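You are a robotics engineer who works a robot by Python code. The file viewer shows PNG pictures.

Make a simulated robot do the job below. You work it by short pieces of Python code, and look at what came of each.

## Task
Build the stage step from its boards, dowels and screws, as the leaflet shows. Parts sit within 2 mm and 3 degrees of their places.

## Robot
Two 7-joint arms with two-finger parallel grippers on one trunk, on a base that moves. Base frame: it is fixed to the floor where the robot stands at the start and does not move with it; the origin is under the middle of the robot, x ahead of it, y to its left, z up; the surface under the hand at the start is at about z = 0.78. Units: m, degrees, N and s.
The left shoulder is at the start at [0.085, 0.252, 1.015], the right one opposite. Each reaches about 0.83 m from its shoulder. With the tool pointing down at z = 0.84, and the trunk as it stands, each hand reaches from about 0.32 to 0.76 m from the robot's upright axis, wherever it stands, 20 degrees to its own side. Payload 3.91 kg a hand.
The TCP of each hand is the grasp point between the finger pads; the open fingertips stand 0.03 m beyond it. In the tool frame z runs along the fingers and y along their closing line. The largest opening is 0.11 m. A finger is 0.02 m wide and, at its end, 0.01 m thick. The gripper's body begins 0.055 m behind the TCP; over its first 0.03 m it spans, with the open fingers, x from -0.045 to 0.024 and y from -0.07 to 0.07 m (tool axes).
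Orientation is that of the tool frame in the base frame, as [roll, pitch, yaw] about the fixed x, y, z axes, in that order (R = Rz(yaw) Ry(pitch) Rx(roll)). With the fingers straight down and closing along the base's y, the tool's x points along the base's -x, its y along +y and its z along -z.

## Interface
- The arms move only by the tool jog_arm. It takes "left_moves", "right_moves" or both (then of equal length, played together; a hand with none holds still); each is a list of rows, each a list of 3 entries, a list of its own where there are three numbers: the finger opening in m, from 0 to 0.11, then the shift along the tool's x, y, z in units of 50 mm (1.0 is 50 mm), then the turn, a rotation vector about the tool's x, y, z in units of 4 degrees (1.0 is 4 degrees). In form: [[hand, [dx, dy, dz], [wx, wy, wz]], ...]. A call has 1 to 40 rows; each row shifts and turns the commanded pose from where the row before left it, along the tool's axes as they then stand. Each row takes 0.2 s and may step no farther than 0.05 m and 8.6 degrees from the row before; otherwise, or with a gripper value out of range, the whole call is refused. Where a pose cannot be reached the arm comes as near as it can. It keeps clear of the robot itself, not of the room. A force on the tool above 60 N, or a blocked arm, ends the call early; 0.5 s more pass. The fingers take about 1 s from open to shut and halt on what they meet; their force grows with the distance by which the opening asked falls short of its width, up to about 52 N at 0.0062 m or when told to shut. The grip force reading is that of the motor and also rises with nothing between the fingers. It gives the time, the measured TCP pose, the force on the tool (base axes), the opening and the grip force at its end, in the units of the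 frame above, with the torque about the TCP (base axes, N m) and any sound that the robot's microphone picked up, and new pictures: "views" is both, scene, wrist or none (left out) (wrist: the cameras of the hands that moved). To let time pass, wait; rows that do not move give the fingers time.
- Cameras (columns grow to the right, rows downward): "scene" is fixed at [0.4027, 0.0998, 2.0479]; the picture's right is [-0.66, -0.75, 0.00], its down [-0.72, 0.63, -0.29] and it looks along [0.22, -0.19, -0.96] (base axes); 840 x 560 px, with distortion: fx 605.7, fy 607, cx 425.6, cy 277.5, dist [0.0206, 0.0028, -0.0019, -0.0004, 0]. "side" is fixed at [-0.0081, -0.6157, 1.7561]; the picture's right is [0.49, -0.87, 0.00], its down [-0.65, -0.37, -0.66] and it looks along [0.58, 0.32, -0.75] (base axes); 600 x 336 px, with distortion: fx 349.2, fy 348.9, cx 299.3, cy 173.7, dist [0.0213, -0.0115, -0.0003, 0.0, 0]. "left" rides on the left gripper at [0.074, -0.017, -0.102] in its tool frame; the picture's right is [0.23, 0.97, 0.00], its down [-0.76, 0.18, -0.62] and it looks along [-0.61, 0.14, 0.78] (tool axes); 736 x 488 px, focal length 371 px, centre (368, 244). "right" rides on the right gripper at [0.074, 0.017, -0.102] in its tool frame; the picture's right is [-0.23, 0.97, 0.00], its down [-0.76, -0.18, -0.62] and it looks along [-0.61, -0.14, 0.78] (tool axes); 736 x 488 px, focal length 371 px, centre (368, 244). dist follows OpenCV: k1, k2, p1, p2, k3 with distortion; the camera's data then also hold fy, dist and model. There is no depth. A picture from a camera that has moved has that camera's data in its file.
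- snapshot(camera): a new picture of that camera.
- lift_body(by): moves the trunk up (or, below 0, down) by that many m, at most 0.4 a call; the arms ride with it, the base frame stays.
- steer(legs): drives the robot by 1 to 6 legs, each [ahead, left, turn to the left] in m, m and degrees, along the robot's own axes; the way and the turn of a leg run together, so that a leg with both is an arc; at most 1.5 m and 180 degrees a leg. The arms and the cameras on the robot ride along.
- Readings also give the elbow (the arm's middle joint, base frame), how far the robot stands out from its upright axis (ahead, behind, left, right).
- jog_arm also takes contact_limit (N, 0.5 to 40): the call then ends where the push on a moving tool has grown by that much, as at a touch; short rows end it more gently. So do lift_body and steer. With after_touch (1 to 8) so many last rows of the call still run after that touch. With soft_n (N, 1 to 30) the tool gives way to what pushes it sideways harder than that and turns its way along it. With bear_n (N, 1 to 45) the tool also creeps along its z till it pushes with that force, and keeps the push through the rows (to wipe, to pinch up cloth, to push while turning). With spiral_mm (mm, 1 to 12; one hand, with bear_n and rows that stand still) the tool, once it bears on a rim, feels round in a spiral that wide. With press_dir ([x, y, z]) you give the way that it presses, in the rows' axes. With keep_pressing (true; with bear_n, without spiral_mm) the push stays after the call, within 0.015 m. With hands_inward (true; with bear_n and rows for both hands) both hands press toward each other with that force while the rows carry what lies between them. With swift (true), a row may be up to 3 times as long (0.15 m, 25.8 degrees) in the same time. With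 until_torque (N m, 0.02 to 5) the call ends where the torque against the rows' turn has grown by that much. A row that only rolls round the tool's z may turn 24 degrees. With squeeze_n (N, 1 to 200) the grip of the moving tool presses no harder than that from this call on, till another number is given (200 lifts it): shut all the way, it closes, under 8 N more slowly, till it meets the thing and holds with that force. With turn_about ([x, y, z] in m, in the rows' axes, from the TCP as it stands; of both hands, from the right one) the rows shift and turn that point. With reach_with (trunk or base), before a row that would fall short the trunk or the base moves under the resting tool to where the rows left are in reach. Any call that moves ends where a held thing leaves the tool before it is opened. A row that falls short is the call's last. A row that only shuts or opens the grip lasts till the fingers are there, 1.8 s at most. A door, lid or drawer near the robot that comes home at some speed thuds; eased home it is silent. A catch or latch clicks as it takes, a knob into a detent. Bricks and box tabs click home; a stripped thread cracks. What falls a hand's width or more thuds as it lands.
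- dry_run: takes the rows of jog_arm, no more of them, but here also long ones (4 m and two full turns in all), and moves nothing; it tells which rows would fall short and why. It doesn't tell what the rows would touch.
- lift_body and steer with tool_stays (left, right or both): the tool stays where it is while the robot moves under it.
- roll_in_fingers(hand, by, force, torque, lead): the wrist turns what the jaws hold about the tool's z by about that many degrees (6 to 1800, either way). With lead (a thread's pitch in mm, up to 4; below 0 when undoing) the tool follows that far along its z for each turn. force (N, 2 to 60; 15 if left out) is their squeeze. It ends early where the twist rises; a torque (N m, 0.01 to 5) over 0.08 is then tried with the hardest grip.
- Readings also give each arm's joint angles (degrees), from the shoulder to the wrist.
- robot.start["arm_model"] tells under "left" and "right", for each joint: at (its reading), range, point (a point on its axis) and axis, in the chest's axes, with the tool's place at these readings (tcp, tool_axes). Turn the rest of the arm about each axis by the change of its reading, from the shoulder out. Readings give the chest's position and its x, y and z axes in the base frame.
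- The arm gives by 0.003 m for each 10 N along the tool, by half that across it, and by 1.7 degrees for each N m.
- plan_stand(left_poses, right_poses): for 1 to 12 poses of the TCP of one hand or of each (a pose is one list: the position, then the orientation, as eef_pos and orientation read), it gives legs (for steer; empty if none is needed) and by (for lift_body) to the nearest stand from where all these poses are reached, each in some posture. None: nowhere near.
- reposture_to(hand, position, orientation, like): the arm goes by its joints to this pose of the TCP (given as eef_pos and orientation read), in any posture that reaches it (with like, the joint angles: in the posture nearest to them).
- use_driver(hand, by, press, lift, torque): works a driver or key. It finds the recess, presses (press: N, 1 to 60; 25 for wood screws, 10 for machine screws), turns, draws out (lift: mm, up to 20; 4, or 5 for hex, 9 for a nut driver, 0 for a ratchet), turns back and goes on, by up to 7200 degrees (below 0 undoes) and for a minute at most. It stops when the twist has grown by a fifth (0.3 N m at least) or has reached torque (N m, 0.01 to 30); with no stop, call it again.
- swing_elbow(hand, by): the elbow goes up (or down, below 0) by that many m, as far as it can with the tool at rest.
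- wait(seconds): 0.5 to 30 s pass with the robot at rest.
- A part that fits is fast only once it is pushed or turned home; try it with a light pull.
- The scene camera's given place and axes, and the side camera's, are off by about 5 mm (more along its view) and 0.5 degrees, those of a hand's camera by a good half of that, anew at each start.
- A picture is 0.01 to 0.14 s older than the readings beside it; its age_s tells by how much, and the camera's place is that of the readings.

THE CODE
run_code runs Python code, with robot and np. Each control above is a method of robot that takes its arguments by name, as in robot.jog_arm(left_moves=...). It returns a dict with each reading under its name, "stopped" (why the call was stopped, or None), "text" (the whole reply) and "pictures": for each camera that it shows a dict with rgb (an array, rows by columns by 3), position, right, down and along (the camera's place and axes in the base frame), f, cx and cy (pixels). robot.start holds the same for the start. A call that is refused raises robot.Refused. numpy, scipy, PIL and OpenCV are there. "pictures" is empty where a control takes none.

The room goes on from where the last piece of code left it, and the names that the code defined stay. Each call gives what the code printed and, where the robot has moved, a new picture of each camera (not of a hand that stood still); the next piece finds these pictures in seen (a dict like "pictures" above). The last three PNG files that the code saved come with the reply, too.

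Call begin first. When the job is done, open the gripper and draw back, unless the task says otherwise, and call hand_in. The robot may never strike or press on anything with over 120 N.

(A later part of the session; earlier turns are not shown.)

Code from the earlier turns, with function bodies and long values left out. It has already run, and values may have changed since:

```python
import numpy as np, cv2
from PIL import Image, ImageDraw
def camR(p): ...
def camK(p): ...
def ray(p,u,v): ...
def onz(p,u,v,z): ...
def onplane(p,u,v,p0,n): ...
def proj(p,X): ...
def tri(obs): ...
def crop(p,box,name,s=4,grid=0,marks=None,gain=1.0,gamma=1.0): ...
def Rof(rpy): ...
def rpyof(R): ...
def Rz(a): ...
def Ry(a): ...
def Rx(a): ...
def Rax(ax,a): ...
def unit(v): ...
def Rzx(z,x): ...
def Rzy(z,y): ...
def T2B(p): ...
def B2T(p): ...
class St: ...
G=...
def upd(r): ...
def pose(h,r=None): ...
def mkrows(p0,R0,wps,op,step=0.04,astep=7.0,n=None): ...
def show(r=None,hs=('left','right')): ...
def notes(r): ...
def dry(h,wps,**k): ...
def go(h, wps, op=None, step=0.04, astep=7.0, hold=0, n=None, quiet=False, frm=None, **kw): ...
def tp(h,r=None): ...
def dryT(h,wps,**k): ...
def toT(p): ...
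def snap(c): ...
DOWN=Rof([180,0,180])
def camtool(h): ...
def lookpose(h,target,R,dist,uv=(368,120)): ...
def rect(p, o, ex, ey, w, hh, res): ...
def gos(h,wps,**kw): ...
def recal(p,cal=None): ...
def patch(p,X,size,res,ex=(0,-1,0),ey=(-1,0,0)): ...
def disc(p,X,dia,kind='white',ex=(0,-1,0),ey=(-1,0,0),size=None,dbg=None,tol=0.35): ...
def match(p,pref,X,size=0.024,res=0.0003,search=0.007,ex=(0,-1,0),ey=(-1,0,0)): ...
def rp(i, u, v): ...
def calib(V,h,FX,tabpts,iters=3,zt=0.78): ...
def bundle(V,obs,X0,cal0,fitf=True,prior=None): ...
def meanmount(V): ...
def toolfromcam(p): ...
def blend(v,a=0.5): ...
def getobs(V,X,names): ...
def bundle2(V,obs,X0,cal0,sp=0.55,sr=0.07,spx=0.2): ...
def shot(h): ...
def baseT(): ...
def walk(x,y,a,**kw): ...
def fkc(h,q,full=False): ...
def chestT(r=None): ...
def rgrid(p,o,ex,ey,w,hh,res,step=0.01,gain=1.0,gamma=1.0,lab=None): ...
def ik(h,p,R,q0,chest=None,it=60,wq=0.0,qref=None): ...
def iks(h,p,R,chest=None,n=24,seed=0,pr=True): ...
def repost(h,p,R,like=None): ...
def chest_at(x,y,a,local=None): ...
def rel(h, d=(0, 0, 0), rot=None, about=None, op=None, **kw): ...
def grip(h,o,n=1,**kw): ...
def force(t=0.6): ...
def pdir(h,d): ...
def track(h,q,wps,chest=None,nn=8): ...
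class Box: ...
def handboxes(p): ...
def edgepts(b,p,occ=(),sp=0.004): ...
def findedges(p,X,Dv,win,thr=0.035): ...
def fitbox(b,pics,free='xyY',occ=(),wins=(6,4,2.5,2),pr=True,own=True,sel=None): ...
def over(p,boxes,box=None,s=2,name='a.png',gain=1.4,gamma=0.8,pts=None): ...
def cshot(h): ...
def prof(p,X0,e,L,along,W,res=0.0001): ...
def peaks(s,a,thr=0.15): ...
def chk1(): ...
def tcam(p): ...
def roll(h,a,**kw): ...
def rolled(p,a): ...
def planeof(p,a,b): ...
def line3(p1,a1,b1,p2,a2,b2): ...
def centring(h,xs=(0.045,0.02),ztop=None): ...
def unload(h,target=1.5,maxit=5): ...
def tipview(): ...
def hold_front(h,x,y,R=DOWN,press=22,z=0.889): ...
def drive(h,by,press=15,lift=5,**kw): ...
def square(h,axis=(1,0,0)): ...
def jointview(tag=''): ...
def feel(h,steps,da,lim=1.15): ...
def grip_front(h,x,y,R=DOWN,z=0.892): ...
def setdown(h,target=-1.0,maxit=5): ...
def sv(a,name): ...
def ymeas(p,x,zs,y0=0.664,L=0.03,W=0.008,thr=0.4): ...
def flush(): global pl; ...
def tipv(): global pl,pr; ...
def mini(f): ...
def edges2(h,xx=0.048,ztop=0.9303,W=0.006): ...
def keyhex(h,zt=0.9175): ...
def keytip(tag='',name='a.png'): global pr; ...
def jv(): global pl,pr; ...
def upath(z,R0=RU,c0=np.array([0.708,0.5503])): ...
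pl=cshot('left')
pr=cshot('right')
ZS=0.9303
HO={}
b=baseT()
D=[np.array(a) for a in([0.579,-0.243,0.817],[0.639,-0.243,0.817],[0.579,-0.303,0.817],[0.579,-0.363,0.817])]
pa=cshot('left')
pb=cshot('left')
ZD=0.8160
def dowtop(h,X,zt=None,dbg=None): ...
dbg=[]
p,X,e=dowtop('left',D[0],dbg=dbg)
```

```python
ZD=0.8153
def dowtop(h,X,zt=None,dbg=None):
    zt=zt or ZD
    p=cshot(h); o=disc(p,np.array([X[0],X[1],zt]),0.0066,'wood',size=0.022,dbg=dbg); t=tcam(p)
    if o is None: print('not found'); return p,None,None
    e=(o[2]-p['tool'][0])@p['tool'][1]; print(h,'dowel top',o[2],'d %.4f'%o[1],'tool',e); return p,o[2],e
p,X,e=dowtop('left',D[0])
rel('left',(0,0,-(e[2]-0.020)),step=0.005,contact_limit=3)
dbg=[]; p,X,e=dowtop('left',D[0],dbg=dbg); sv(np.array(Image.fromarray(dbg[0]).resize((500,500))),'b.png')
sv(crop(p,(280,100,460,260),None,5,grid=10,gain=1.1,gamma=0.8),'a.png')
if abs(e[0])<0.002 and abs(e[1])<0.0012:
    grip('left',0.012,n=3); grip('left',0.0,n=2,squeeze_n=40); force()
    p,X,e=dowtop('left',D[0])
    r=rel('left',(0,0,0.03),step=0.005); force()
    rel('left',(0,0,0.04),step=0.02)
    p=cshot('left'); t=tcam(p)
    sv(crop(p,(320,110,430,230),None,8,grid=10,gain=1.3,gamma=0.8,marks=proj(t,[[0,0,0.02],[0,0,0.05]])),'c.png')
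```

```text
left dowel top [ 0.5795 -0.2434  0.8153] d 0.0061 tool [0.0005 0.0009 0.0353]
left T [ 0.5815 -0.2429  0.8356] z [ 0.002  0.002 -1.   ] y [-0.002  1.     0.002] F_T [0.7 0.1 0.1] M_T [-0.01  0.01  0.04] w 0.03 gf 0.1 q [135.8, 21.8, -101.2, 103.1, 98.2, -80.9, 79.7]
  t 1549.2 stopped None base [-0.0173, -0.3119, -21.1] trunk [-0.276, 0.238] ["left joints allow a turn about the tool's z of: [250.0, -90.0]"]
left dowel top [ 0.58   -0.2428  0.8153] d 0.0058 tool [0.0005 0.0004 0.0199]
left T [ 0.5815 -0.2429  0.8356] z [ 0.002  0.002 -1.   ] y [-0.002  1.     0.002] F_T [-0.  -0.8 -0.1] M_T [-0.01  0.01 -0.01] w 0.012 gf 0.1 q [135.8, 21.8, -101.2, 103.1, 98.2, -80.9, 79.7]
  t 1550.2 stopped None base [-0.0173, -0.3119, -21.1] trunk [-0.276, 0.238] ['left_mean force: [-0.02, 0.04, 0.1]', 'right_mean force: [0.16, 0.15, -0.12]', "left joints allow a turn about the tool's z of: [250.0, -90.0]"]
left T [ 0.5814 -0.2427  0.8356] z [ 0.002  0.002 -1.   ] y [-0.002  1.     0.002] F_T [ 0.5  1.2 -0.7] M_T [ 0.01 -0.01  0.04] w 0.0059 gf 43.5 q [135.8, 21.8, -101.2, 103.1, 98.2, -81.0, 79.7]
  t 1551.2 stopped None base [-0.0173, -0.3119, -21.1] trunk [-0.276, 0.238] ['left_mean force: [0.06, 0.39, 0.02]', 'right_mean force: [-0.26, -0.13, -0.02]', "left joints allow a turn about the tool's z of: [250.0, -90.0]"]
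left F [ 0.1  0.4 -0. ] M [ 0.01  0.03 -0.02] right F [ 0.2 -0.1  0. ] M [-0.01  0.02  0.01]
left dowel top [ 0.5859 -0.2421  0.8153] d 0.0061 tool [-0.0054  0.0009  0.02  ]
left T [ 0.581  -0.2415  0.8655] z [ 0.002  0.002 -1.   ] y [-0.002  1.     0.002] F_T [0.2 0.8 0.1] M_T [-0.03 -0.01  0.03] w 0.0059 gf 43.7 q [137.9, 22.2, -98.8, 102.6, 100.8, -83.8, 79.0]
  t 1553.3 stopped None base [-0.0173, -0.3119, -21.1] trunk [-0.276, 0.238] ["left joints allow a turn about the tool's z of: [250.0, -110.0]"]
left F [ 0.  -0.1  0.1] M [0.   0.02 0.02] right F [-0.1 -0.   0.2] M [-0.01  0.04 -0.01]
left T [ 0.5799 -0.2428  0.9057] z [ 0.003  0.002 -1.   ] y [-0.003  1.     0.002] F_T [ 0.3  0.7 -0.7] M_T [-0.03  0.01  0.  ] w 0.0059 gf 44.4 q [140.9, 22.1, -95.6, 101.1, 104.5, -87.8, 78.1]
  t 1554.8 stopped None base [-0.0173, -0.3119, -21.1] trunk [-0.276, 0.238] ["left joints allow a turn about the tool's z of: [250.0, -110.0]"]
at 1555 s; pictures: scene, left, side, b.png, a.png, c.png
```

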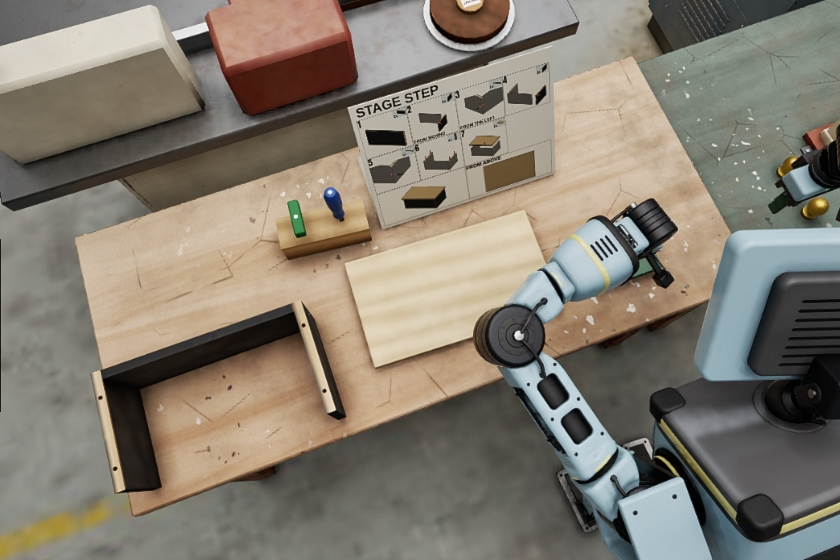

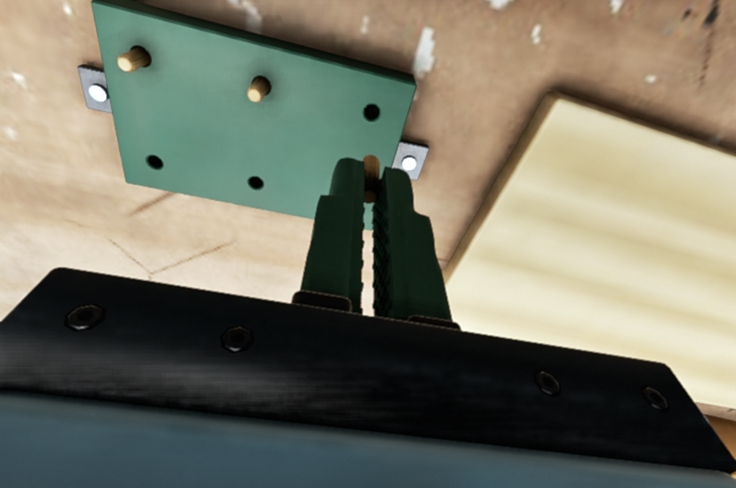

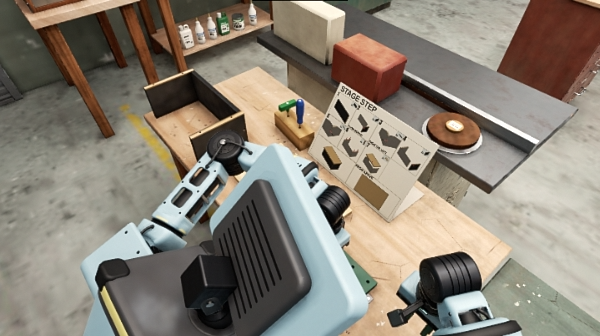

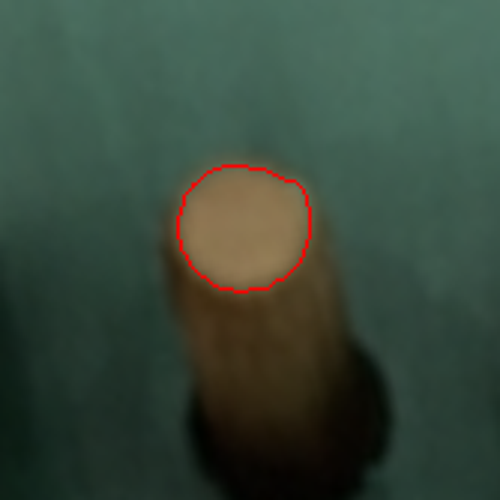

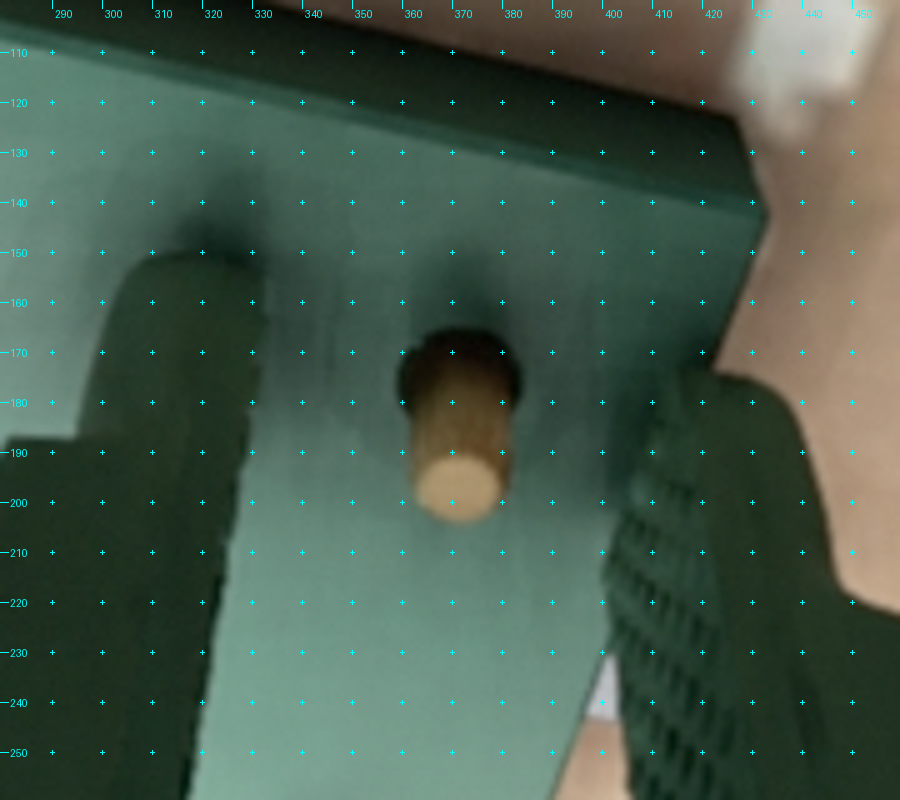

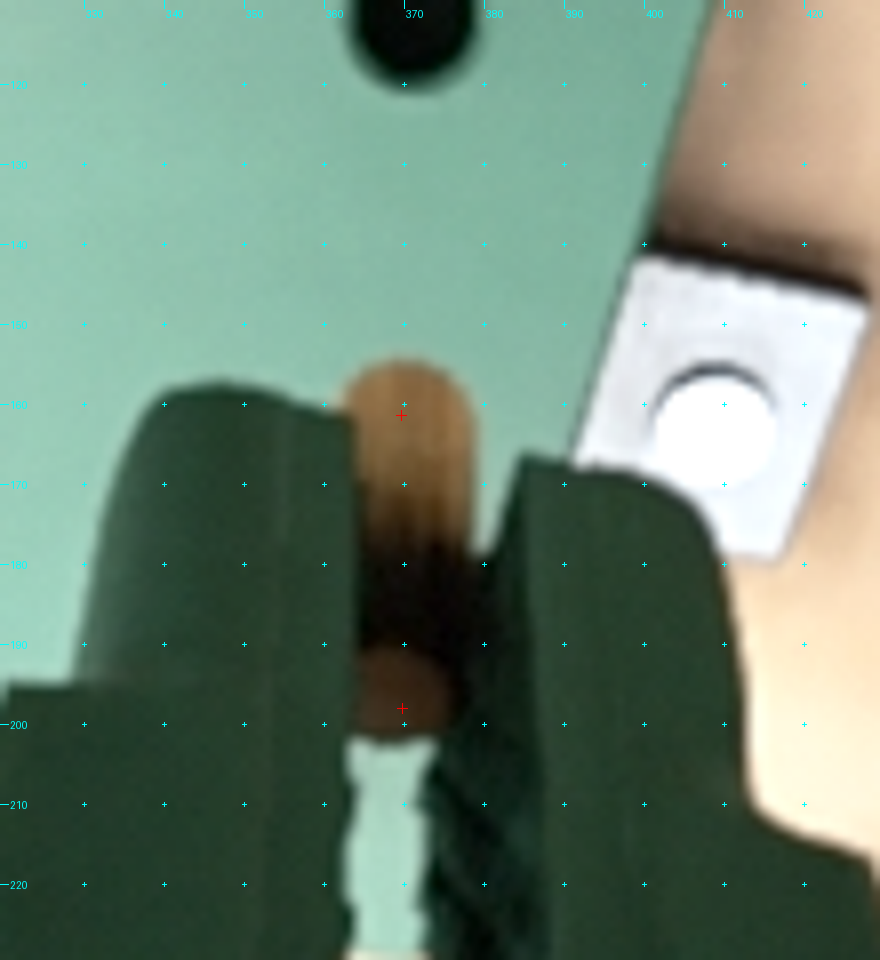

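```python
def pickdowel(h,Xd):
    Xd=np.array([Xd[0],Xd[1],ZD])
    gos(h,[(Xd+[0,0,0.09],DOWN)],op=0.03,quiet=True)
    gos(h,[(Xd+[0,0,0.037],DOWN)],op=0.03,step=0.012,quiet=True)
    p,X,e=dowtop(h,Xd)
    assert e is not None and np.linalg.norm(e[:2])<0.006
    R=tp(h)[1]; y0=-0.0008 if h=='right' else 0.0
    rel(h,R@[e[0],e[1]-y0,e[2]-0.020],step=0.005,contact_limit=3,quiet=True)
    assert not G.last['stopped']
    for i in range(3):
        p,X,e=dowtop(h,Xd); assert e is not None
        if abs(e[0])<0.0015 and abs(e[1]-y0)<0.001: break
        rel(h,R@[e[0]*0.8,(e[1]-y0)*0.8,0],quiet=True)
    im0=crop(p,(320,110,430,230),None,6,grid=10,gain=1.1,gamma=0.8)
    grip(h,0.012,n=3); grip(h,0.0,n=2,squeeze_n=40); force()
    r=rel(h,(0,0,0.03),step=0.005,quiet=True); force()
    rel(h,(0,0,0.04),step=0.02)
    p=cshot(h); t=tcam(p)
    sv(np.hstack([np.array(im0),np.array(crop(p,(320,110,430,230),None,6,grid=10,gain=1.3,gamma=0.8,marks=proj(t,[[0,0,0.02],[0,0,0.05]])))]),h[0]+'d.png')
    return e
def home(h,z=1.04):
    b=baseT(); Rb=Rz(b[2]); s=1 if h=='left' else -1
    P=Rb@[0.46,s*0.22,z]+[b[0],b[1],0]; p0=tp(h)[0]
    W=[(np.array([p0[0],p0[1],max(p0[2],min(z,p0[2]+0.06))]),None),(P,Rb@DOWN)]
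    gos(h,W,quiet=True)
home('left')
eR=pickdowel('right',D[3])
home('right')
```

```text
right dowel top [ 0.5807 -0.3633  0.8153] d 0.0060 tool [ 0.001  -0.0013  0.0371]
right dowel top [ 0.5807 -0.3628  0.8153] d 0.0058 tool [-0.0002 -0.0008  0.0198]
right T [ 0.5804 -0.3623  0.8344] z [-0.009  0.003 -1.   ] y [-0.005  1.     0.003] F_T [ 0.7 -0.3  0.6] M_T [-0.02 -0.02  0.  ] w 0.0121 gf 0.0 q [132.9, 23.5, -99.7, 103.6, 96.4, -82.0, 78.9]
  t 1562.3 stopped None base [-0.0173, -0.3119, -21.1] trunk [-0.283, 0.231] ['left_mean force: [0.14, 0.2, -0.14]', 'right_mean force: [-0.27, -0.1, 0.42]', "right joints allow a turn about the tool's z of: [90.0, -250.0]"]
right T [ 0.5804 -0.3623  0.8345] z [-0.009  0.003 -1.   ] y [-0.005  1.     0.003] F_T [ 0.  -0.1  0.9] M_T [0.01 0.03 0.01] w 0.0059 gf 49.1 q [132.9, 23.5, -99.7, 103.6, 96.4, -82.0, 78.9]
  t 1563.1 stopped None base [-0.0173, -0.3119, -21.1] trunk [-0.283, 0.231] ['left_mean force: [0.2, -0.07, -0.09]', 'right_mean force: [-0.1, 0.21, 0.27]', "right joints allow a turn about the tool's z of: [90.0, -250.0]"]
left F [-0.4 -0.1  0. ] M [0.01 0.   0.  ] right F [-0.   0.2 -0. ] M [ 0.01  0.01 -0.01]
left F [-0.2 -0.2 -0.2] M [-0.01  0.01  0.02] right F [ 0.1 -0.2  0. ] M [0.02 0.03 0.03]
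right T [ 0.5791 -0.3645  0.9061] z [-0.009  0.003 -1.   ] y [-0.005  1.     0.003] F_T [ 1.  -0.5 -0.3] M_T [-0.02  0.    0.  ] w 0.0059 gf 49.3 q [139.2, 24.2, -93.7, 102.6, 103.6, -89.2, 77.8]
  t 1566.8 stopped None base [-0.0173, -0.3119, -21.1] trunk [-0.275, 0.239] ["right joints allow a turn about the tool's z of: [110.0, -250.0]"]
at 1569 s; pictures: scene, right, left, side, rd.png
```

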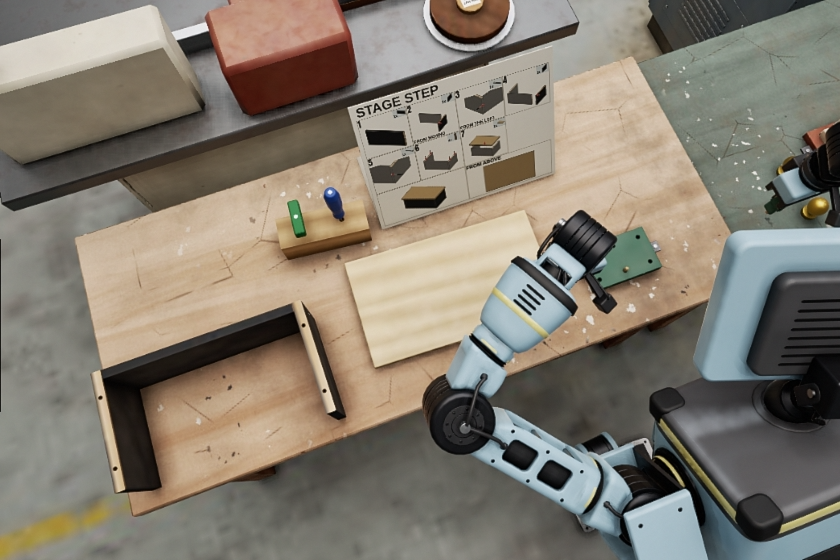

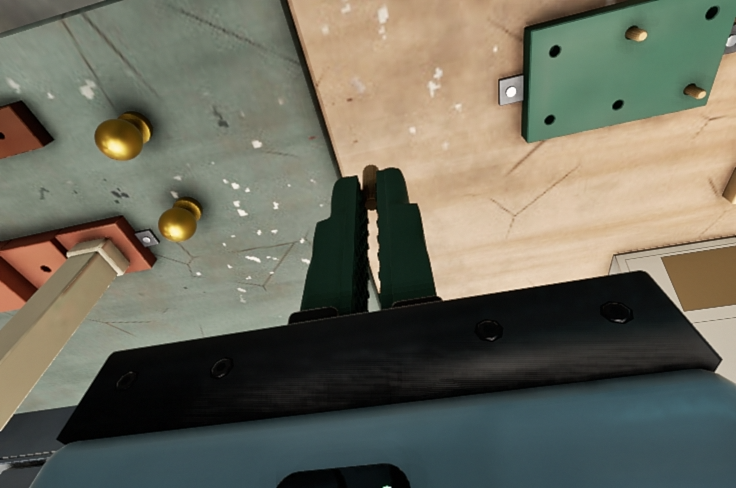

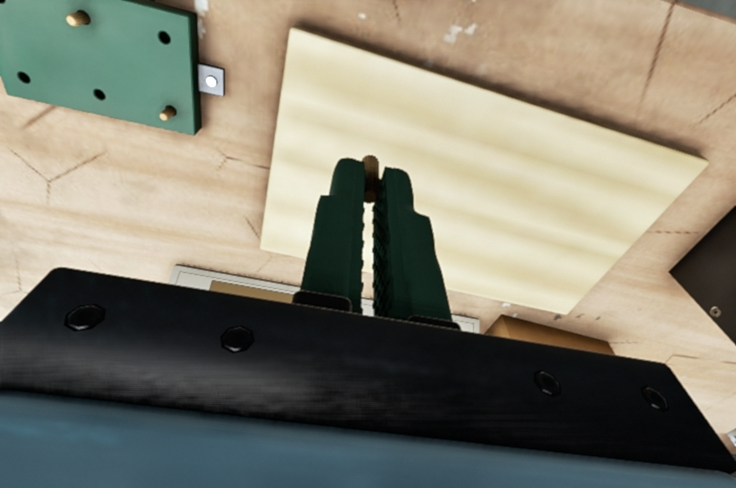

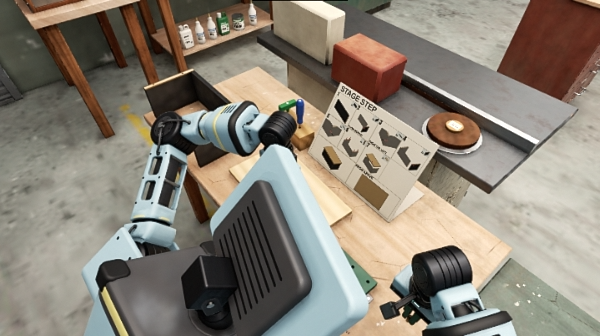

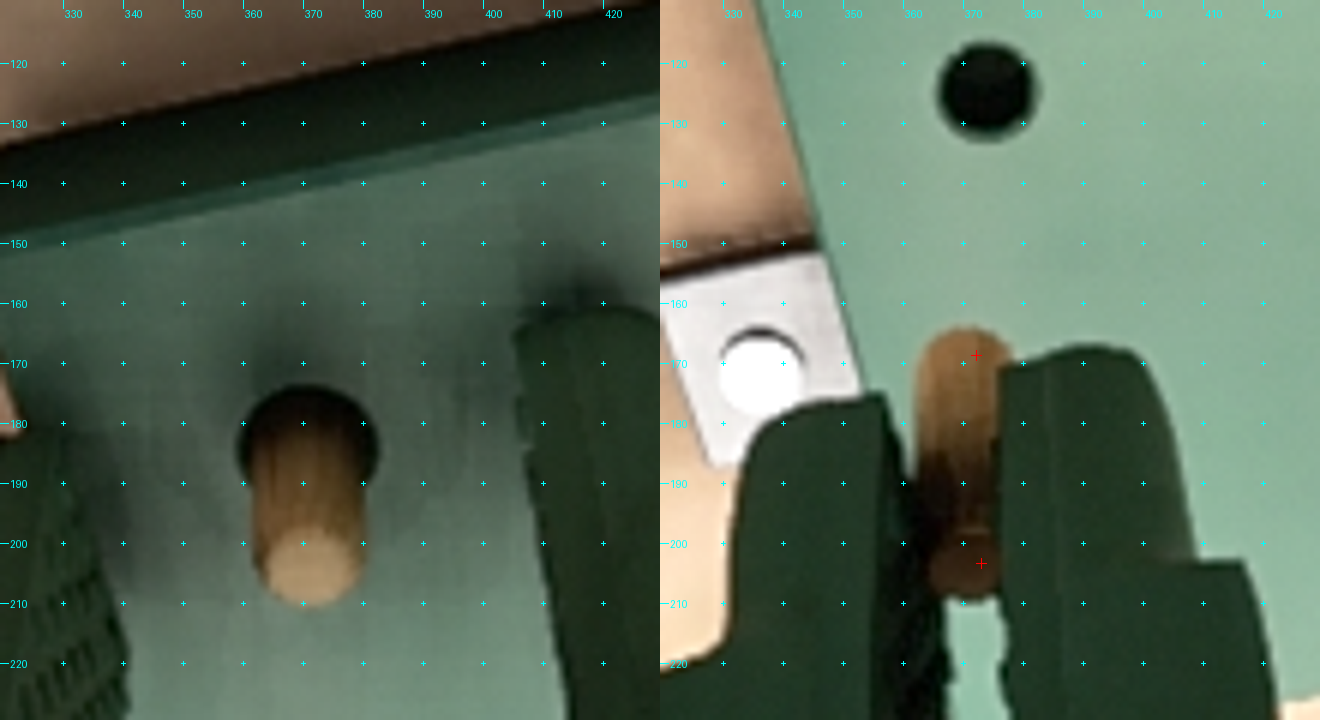

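```python
walk(0.10,0.56,0)
def holeview(h,X,name=None):
    p=cshot(h); o=disc(p,np.array([X[0],X[1],ZS]),0.008,'dark',size=0.022,tol=0.2); t=tcam(p)
    e=None
    if o is not None:
        e=(o[2]-p['tool'][0])@p['tool'][1]; print(h,'hole',o[2],'d %.4f'%o[1],'tool',e)
    else: print('hole not found')
    im=crop(p,(335,110,405,215),None,7,grid=10,gain=1.2,gamma=0.8,marks=proj(t,[[0,0,0.02],[0,0,0.05]]))
    return p,e,np.array(im)
ims=[]
for h,k in(('left','LF'),('right','RF')):
    gos(h,[(HO[k]*[1,1,0]+[0,0,1.03],DOWN),(HO[k]*[1,1,0]+[0,0,ZS+0.05+0.022],DOWN)],step=0.025)
    p,e,im=holeview(h,HO[k]); ims.append(im)
sv(np.hstack(ims),'a.png')
```

```text
base [0.0907 0.5603 1.    ] None []
left T [0.6651 0.7509 1.0014] z [-0.002 -0.003 -1.   ] y [-0.002  1.    -0.003] F_T [0.4 0.  0.7] M_T [ 0.02 -0.    0.03] w 0.0059 gf 44.1 q [145.7, 30.5, -90.7, 79.8, 106.1, -102.5, 49.9]
  t 1578.1 stopped None base [0.2855, 0.4905, -20.0] trunk [-0.274, 0.241] ["left joints allow a turn about the tool's z of: [220.0, -130.0]"]
left hole [0.6661 0.7495 0.9303] d 0.0074 tool [-0.0011 -0.0007  0.071 ]
right T [0.671  0.3698 1.0001] z [ 0.003  0.002 -1.   ] y [0.003 1.    0.002] F_T [ 0.5 -0.1  0.1] M_T [ 0.01  0.   -0.02] w 0.0059 gf 49.7 q [144.5, 33.0, -89.7, 81.1, 104.8, -103.0, 51.2]
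  t 1580.0 stopped None base [0.2855, 0.4905, -20.0] trunk [-0.274, 0.241] ["right joints allow a turn about the tool's z of: [120.0, -220.0]"]
right hole [0.6677 0.3678 0.9303] d 0.0076 tool [ 0.0039 -0.0028  0.0703]
at 1580 s; pictures: scene, right, left, side, a.png
```

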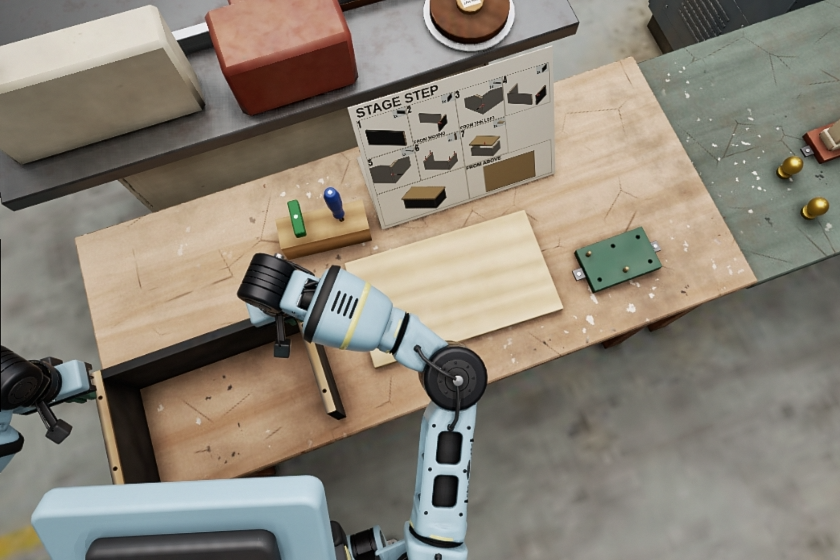

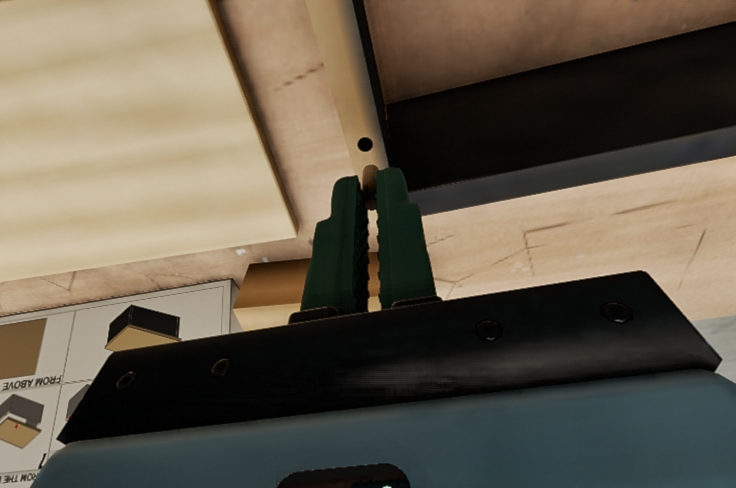

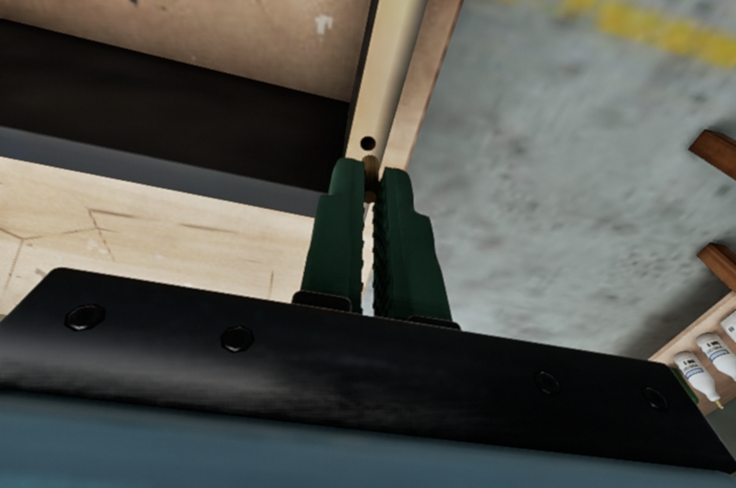

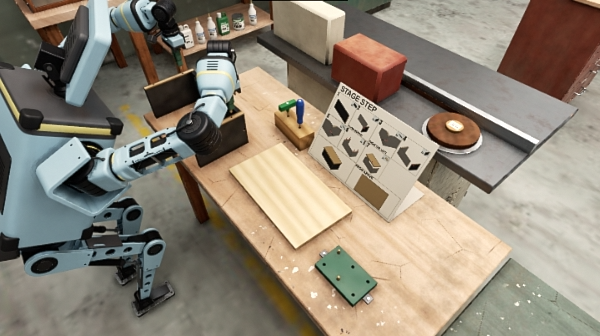

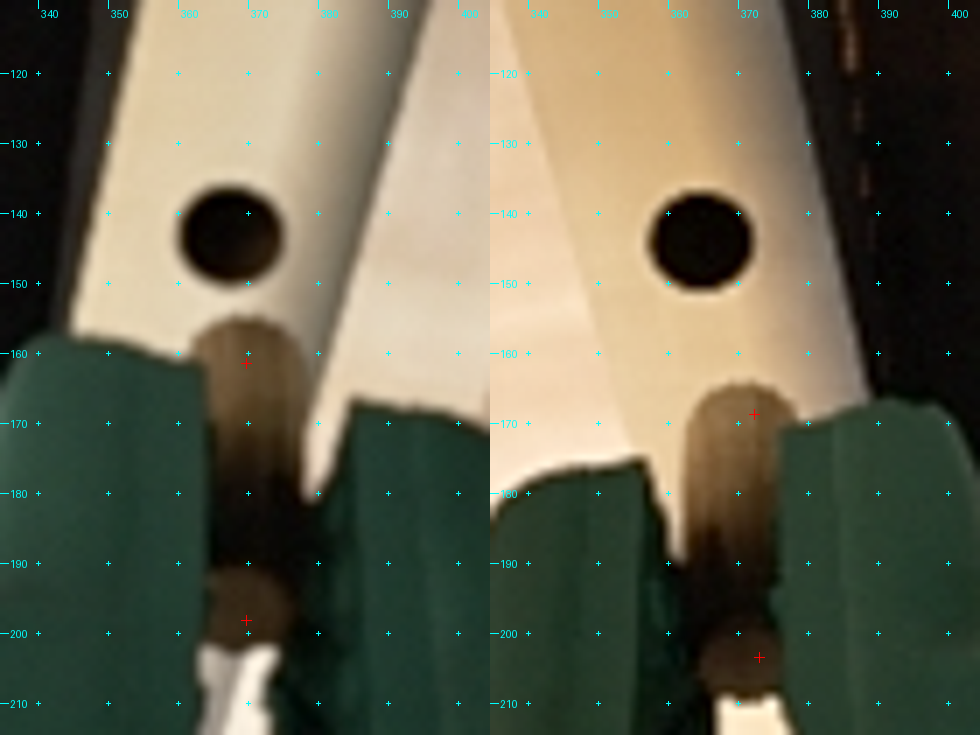

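```python
def centre_on(h,k,tip,gap=0.0165,tol=0.0006):
    ims=[]
    for i in range(5):
        p,e,im=holeview(h,HO[k]); ims.append(im)
        assert e is not None
        d=np.array([e[0]-tip[0],e[1]-tip[1]])
        if np.linalg.norm(d)<tol and e[2]<0.05+gap+0.003: break
        R=tp(h)[1]; dz=max(0,min(e[2]-0.05-gap,0.003))
        rel(h,R@[d[0]*0.85,d[1]*0.85,dz],quiet=True)
    return e,ims
e,ims=centre_on('left','LF',(0,0.0001))
z0=tp('left')[0][2]
r=rel('left',(0,0,-(e[2]-0.05+0.008)),step=0.003,contact_limit=4); force()
print('went',z0-tp('left')[0][2],'of gap',e[2]-0.05)
p=cshot('left'); ims.append(np.array(crop(p,(335,110,405,215),None,7,grid=10,gain=1.2,gamma=0.8)))
sv(np.hstack(ims[-3:]),'a.png')
```

```text
left hole [0.6666 0.7506 0.9303] d 0.0074 tool [-0.0014 -0.0007  0.0718]
left hole [0.6667 0.7499 0.9303] d 0.0074 tool [-0.0005 -0.0001  0.0687]
left T [0.6672 0.7501 0.977 ] z [ 0.002 -0.003 -1.   ] y [-0.003  1.    -0.003] F_T [ 0.1  1.  -0.7] M_T [-0.02 -0.07 -0.02] w 0.0059 gf 44.1 q [142.8, 31.4, -91.1, 81.9, 104.2, -100.0, 50.7]
  t 1582.8 stopped stopped in row 9 (left hand): the force on the tool changed by as much as was asked; the commanded pose now lies on the row's line, as far along as the tool got base [0.2854, 0.4905, -20.0] trunk [-0.274, 0.24] ["left joints allow a turn about the tool's z of: [220.0, -120.0]", "stopped in row 9 (left hand): the force on the tool changed by as much as was asked; the commanded pose now lies on the row's line, as far along as the tool got"]
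left F [-0.5  0.5 -2.1] M [-0.03 -0.04  0.03] right F [-0.1 -0.4 -0.2] M [-0.    0.01  0.  ]
went 0.02210000000000001 of gap 0.01868829962485717
at 1583 s; pictures: scene, left, side, a.png
```

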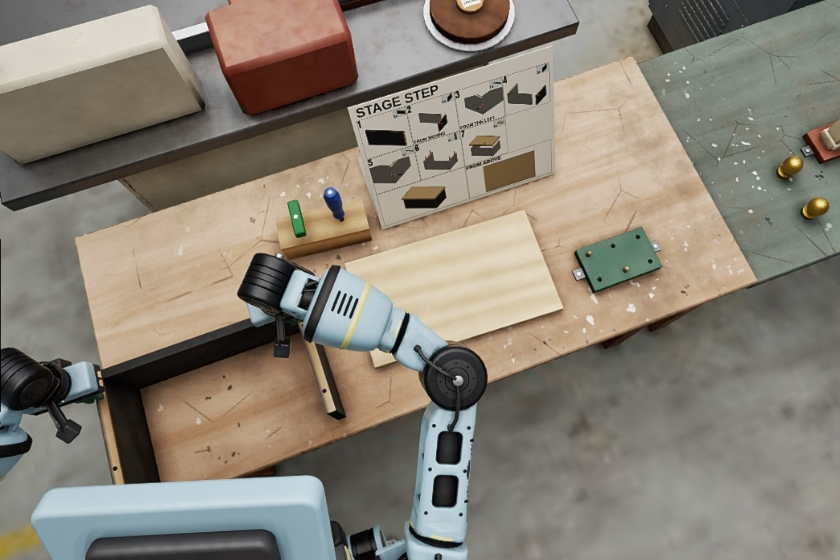

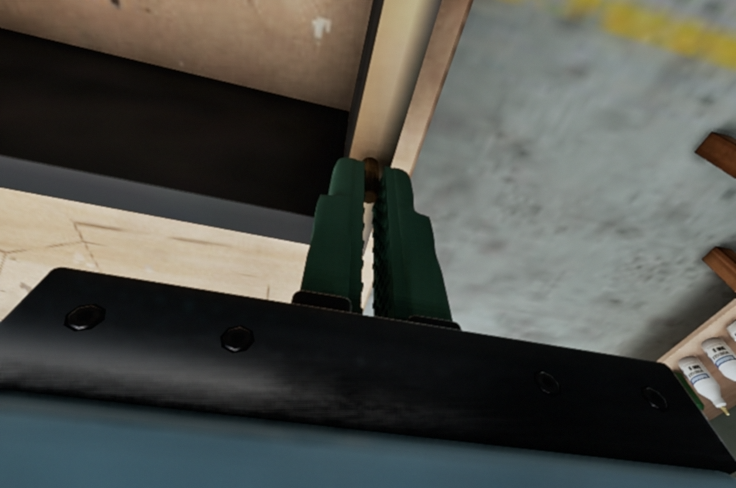

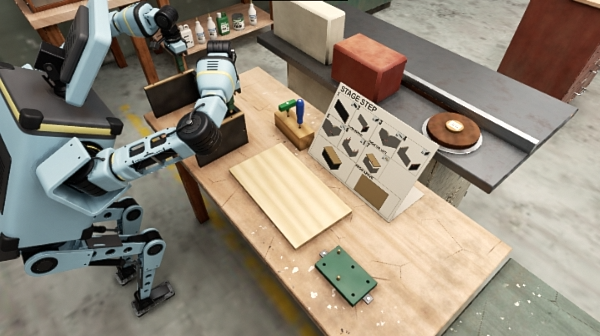

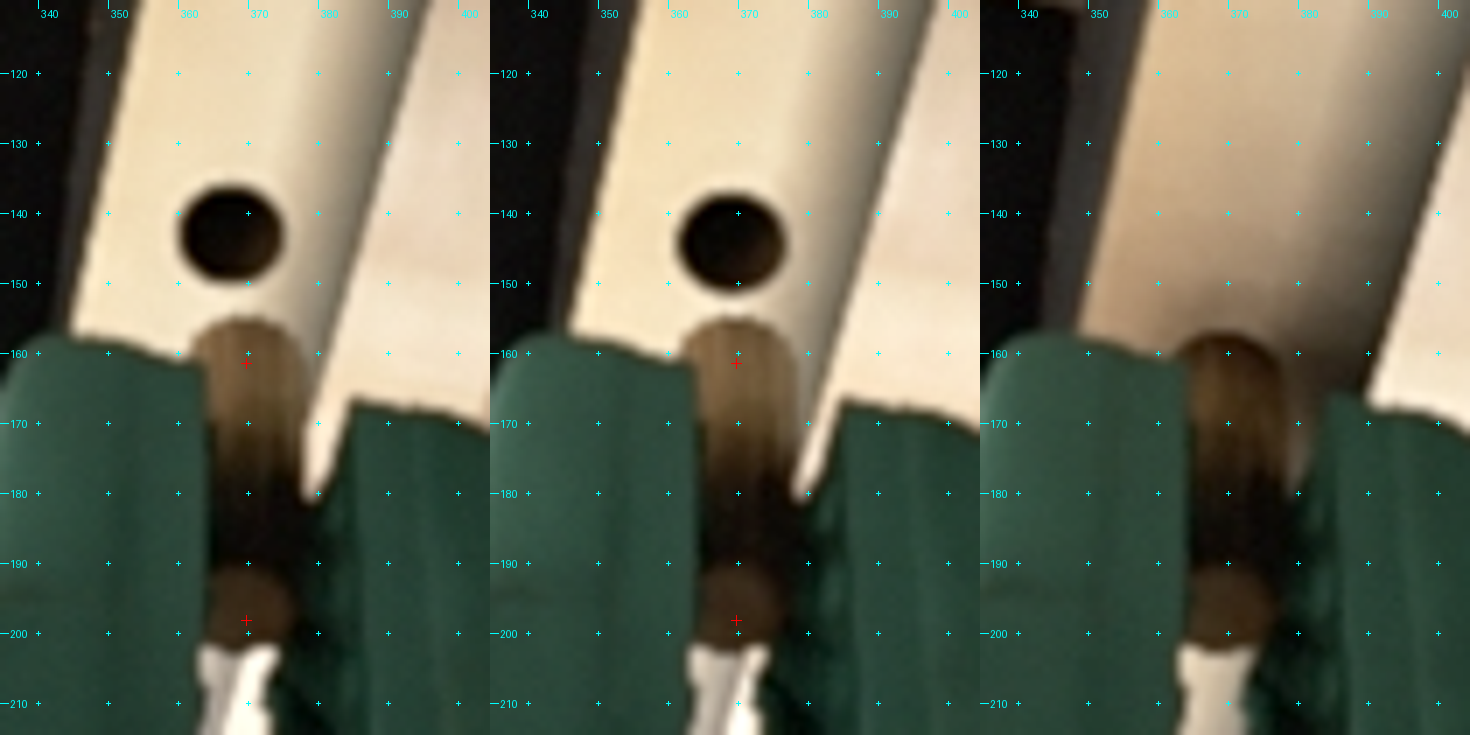

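```python
for i in range(8):
    r=rel('left',(0,0,-0.003),step=0.0015,contact_limit=25,quiet=True)
    F=force()['left'][0]; z=tp('left')[0][2]; print('   z %.4f depth %.1f'%(z,(ZS+0.05-z)*1e3),r['stopped'],[n for n in notes(r) if 'sound' in n or 'click' in n])
    if F[2]>25 or z<ZS+0.0335: break
p=cshot('left'); t=tcam(p); sv(crop(p,(335,110,405,215),None,8,grid=10,gain=1.5,gamma=0.7,marks=proj(t,[[0,0,0.02],[0,0,0.05]])),'a.png')
```

```text
left F [-0.   0.4  3.3] M [ 0.01 -0.03  0.  ] right F [ 0.5 -0.3  0.3] M [-0.01  0.01 -0.02]
   z 0.9770 depth 3.3 None []
left F [-0.2  1.   8.4] M [ 0.02 -0.03 -0.02] right F [0.1 0.6 0.1] M [0.02 0.01 0.02]
   z 0.9770 depth 3.3 None []
left F [-1.9  2.4 11.6] M [0.05 0.02 0.  ] right F [ 0.3 -0.1 -0. ] M [ 0.01 -0.01  0.01]
   z 0.9749 depth 5.4 None []
left F [-1.8  2.5 14.2] M [ 0.04 -0.    0.01] right F [-0.1 -0.3  0. ] M [0.01 0.04 0.02]
   z 0.9751 depth 5.2 None []
left F [-0.6  2.1 18.1] M [ 0.1   0.03 -0.02] right F [ 0.1 -0.1 -0.1] M [-0.01  0.02  0.  ]
   z 0.9731 depth 7.2 None []
left F [-1.2  3.  21.4] M [ 0.08  0.05 -0.01] right F [-0.   0.2 -0.2] M [0.05 0.02 0.  ]
   z 0.9712 depth 9.1 None []
left F [-0.8  4.8 23.9] M [0.11 0.04 0.01] right F [-0.2  0.   0.3] M [-0.02 -0.02 -0.02]
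   z 0.9699 depth 10.4 None []
left F [-0.8  4.7 23.6] M [0.11 0.01 0.  ] right F [-0.4 -0.2 -0. ] M [0.01 0.03 0.05]
   z 0.9669 depth 13.4 None []
at 1594 s; pictures: scene, left, side, a.png
```

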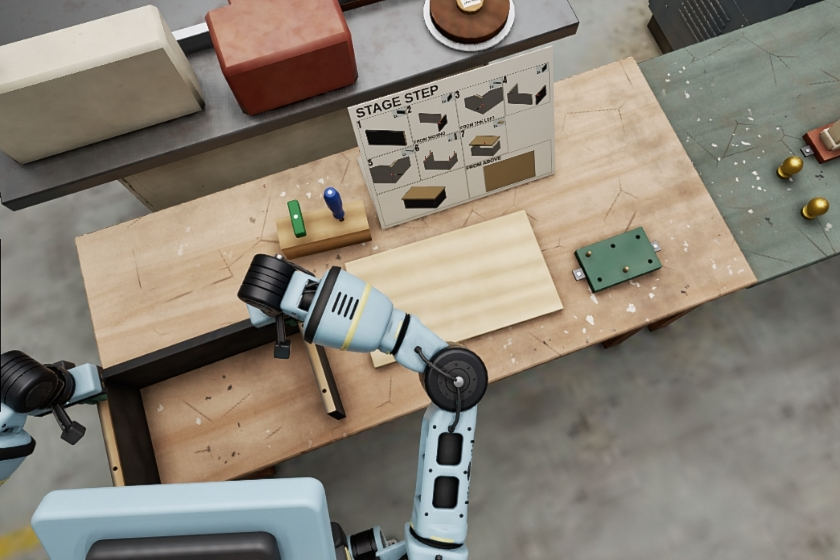

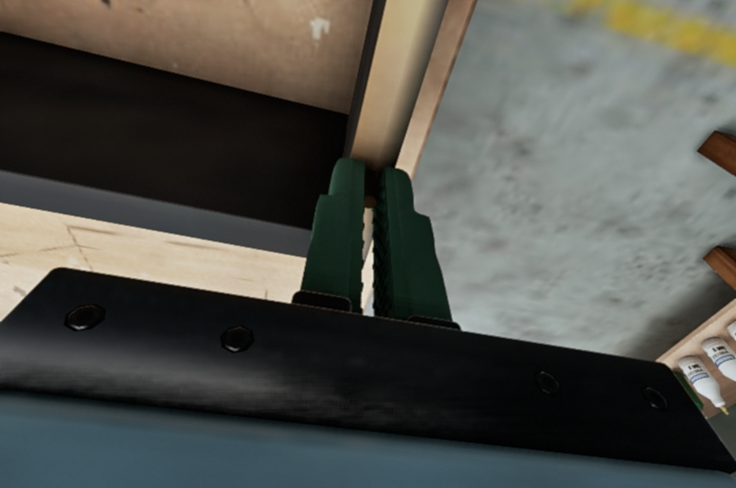

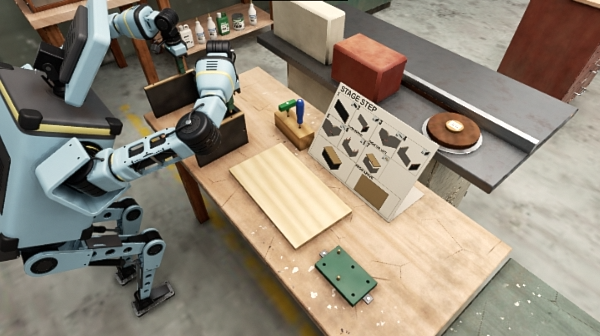

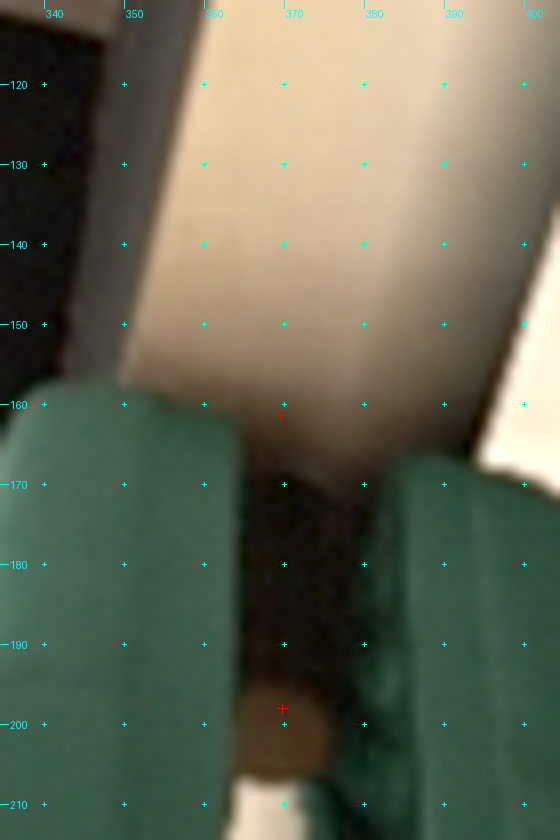

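```python
import inspect
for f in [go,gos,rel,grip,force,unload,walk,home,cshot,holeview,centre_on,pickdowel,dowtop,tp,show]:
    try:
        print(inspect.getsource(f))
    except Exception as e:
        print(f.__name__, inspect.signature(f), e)
print(HO, D, ZS, ZD)
print(tp('left'), tp('right'))
```

```text
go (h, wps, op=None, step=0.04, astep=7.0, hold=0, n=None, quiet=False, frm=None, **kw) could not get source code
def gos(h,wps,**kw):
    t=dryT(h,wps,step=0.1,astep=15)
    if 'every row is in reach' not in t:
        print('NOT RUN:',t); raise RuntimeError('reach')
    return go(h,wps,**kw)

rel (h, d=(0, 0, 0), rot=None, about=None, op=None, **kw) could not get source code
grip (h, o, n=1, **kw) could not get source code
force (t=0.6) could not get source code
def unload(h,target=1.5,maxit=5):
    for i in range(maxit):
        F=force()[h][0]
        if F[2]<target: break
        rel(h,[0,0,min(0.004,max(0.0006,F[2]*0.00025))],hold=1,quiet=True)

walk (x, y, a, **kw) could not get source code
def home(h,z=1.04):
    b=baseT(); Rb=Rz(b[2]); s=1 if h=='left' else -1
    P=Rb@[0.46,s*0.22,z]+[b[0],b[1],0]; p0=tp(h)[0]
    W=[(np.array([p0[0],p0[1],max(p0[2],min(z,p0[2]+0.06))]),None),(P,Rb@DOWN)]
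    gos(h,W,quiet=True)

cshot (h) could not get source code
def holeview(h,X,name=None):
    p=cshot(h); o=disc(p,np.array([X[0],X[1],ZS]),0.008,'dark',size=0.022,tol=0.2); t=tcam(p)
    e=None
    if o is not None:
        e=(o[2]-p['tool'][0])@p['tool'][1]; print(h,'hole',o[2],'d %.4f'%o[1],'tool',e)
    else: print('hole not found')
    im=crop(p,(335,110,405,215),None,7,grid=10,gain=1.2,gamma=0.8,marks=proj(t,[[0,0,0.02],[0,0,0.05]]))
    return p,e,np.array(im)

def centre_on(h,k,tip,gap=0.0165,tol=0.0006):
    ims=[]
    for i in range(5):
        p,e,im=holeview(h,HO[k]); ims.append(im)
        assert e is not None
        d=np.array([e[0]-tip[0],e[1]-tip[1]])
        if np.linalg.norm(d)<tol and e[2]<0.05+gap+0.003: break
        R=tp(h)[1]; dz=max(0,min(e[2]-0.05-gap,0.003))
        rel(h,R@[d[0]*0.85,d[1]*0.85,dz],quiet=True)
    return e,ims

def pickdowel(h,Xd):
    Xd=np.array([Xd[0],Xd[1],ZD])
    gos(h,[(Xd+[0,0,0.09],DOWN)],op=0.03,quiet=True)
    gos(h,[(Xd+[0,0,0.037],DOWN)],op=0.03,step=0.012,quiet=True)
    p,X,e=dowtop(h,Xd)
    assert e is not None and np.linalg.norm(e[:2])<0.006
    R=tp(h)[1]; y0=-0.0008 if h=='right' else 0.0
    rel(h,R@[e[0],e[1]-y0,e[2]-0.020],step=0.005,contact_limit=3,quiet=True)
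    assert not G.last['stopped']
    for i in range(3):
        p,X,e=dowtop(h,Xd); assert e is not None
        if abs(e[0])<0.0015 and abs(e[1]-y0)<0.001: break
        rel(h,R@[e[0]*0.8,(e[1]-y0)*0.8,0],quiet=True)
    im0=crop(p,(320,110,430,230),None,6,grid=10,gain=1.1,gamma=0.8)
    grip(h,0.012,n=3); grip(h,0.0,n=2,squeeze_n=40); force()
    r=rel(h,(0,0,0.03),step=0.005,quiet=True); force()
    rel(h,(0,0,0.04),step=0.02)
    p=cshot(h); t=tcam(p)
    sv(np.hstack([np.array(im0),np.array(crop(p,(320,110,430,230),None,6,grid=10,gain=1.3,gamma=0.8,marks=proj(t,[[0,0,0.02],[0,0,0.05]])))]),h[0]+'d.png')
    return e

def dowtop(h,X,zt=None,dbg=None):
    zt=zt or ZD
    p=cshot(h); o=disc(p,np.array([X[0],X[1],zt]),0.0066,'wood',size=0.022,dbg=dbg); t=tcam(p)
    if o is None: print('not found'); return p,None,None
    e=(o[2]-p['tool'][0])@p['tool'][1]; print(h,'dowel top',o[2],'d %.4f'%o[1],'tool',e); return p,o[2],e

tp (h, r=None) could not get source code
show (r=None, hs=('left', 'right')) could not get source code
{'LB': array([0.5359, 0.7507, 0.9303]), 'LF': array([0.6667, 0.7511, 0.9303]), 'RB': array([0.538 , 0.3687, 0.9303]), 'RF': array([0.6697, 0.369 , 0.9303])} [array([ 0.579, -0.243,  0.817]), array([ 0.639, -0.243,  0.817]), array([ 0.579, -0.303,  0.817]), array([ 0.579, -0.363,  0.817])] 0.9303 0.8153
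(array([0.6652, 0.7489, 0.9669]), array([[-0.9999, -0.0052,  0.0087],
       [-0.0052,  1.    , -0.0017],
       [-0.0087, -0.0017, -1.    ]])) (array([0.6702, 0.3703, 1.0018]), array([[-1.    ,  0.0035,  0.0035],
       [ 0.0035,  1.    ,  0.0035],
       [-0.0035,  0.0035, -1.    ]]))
at 1594 s; pictures: none, as the robot has not moved
```

```python
print(force())
rel('left',(0,0,0.005),quiet=True,hold=1); print(force()['left'])
unload('left')
grip('left',0.03,n=3); print(force()['left'])
rel('left',(0,0,0.03),step=0.01)
p=cshot('left'); t=tcam(p)
sv(crop(p,(300,80,460,260),None,5,grid=10,gain=1.1,gamma=0.8),'a.png')
for zt in (0.945,0.95):
    o=disc(p,np.array([HO['LF'][0],HO['LF'][1],zt]),0.0066,'wood',size=0.022)
    print(zt,o)
print(tp('left'))
```

```text
left F [-0.6  4.4 24. ] M [ 0.15  0.   -0.02] right F [ 0.1 -0.   0. ] M [0.02 0.02 0.  ]
{'left': (array([-0.5887,  4.3799, 23.95  ]), array([ 0.1486,  0.0035, -0.02  ])), 'right': (array([ 0.0682, -0.0381,  0.01  ]), array([0.0151, 0.0165, 0.    ]))}
left F [ 1.   3.2 16.2] M [ 0.09 -0.02 -0.02] right F [ 0.2 -0.2 -0.1] M [-0.01 -0.   -0.02]
(array([ 0.9878,  3.1749, 16.22  ]), array([ 0.0926, -0.018 , -0.02  ]))
left F [-0.3  3.2 16.7] M [ 0.08 -0.02  0.  ] right F [-0.1  0.   0.1] M [ 0.02 -0.    0.  ]
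left F [-2.8  1.5  9. ] M [ 0.1  -0.01 -0.02] right F [-0.  -0.1  0.4] M [ 0.    0.   -0.01]
left F [-3.   0.7  5.2] M [0.02 0.02 0.02] right F [-0.   0.3  0. ] M [0.03 0.01 0.02]
left F [-1.   1.3  4.6] M [ 0.06 -0.02 -0.01] right F [0.  0.4 0.2] M [-0.01  0.02  0.02]
left F [-2.3  1.4  3.6] M [0.01 0.   0.02] right F [-0.4  0.1  0.2] M [-0.03 -0.   -0.01]
left T [0.6667 0.7501 0.9696] z [ 0.002 -0.003 -1.   ] y [ 0.     1.    -0.003] F_T [ 1.1  0.1 -0.7] M_T [ 0.   -0.03  0.02] w 0.03 gf 0.0 q [141.7, 31.7, -90.6, 82.8, 103.3, -99.7, 51.2]
  t 1602.4 stopped None base [0.2854, 0.4905, -20.0] trunk [-0.274, 0.24] ['left_mean force: [0.05, -0.07, -0.04]', 'right_mean force: [-0.07, 0.18, -0.16]', "left joints allow a turn about the tool's z of: [220.0, -120.0]"]
left F [-0.1 -0.4  0.2] M [ 0.02 -0.02  0.01] right F [ 0.3 -0.  -0.3] M [-0.02  0.02 -0.03]
(array([-0.1008, -0.435 ,  0.17  ]), array([ 0.0165, -0.0151,  0.01  ]))
left T [0.6669 0.7497 0.9979] z [ 0.002 -0.003 -1.   ] y [-0.003  1.    -0.003] F_T [0.2 1.1 0.1] M_T [-0.06 -0.02  0.02] w 0.03 gf 0.0 q [143.7, 30.5, -89.1, 79.9, 104.4, -102.8, 50.1]
  t 1604.0 stopped None base [0.2854, 0.4905, -20.0] trunk [-0.274, 0.24] ["left joints allow a turn about the tool's z of: [220.0, -120.0]"]
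0.945 None
0.95 None
(array([0.6669, 0.7497, 0.9979]), array([[-1.    , -0.0035,  0.0018],
       [-0.0035,  1.    , -0.0035],
       [-0.0017, -0.0035, -1.    ]]))
at 1604 s; pictures: scene, left, side, a.png
```

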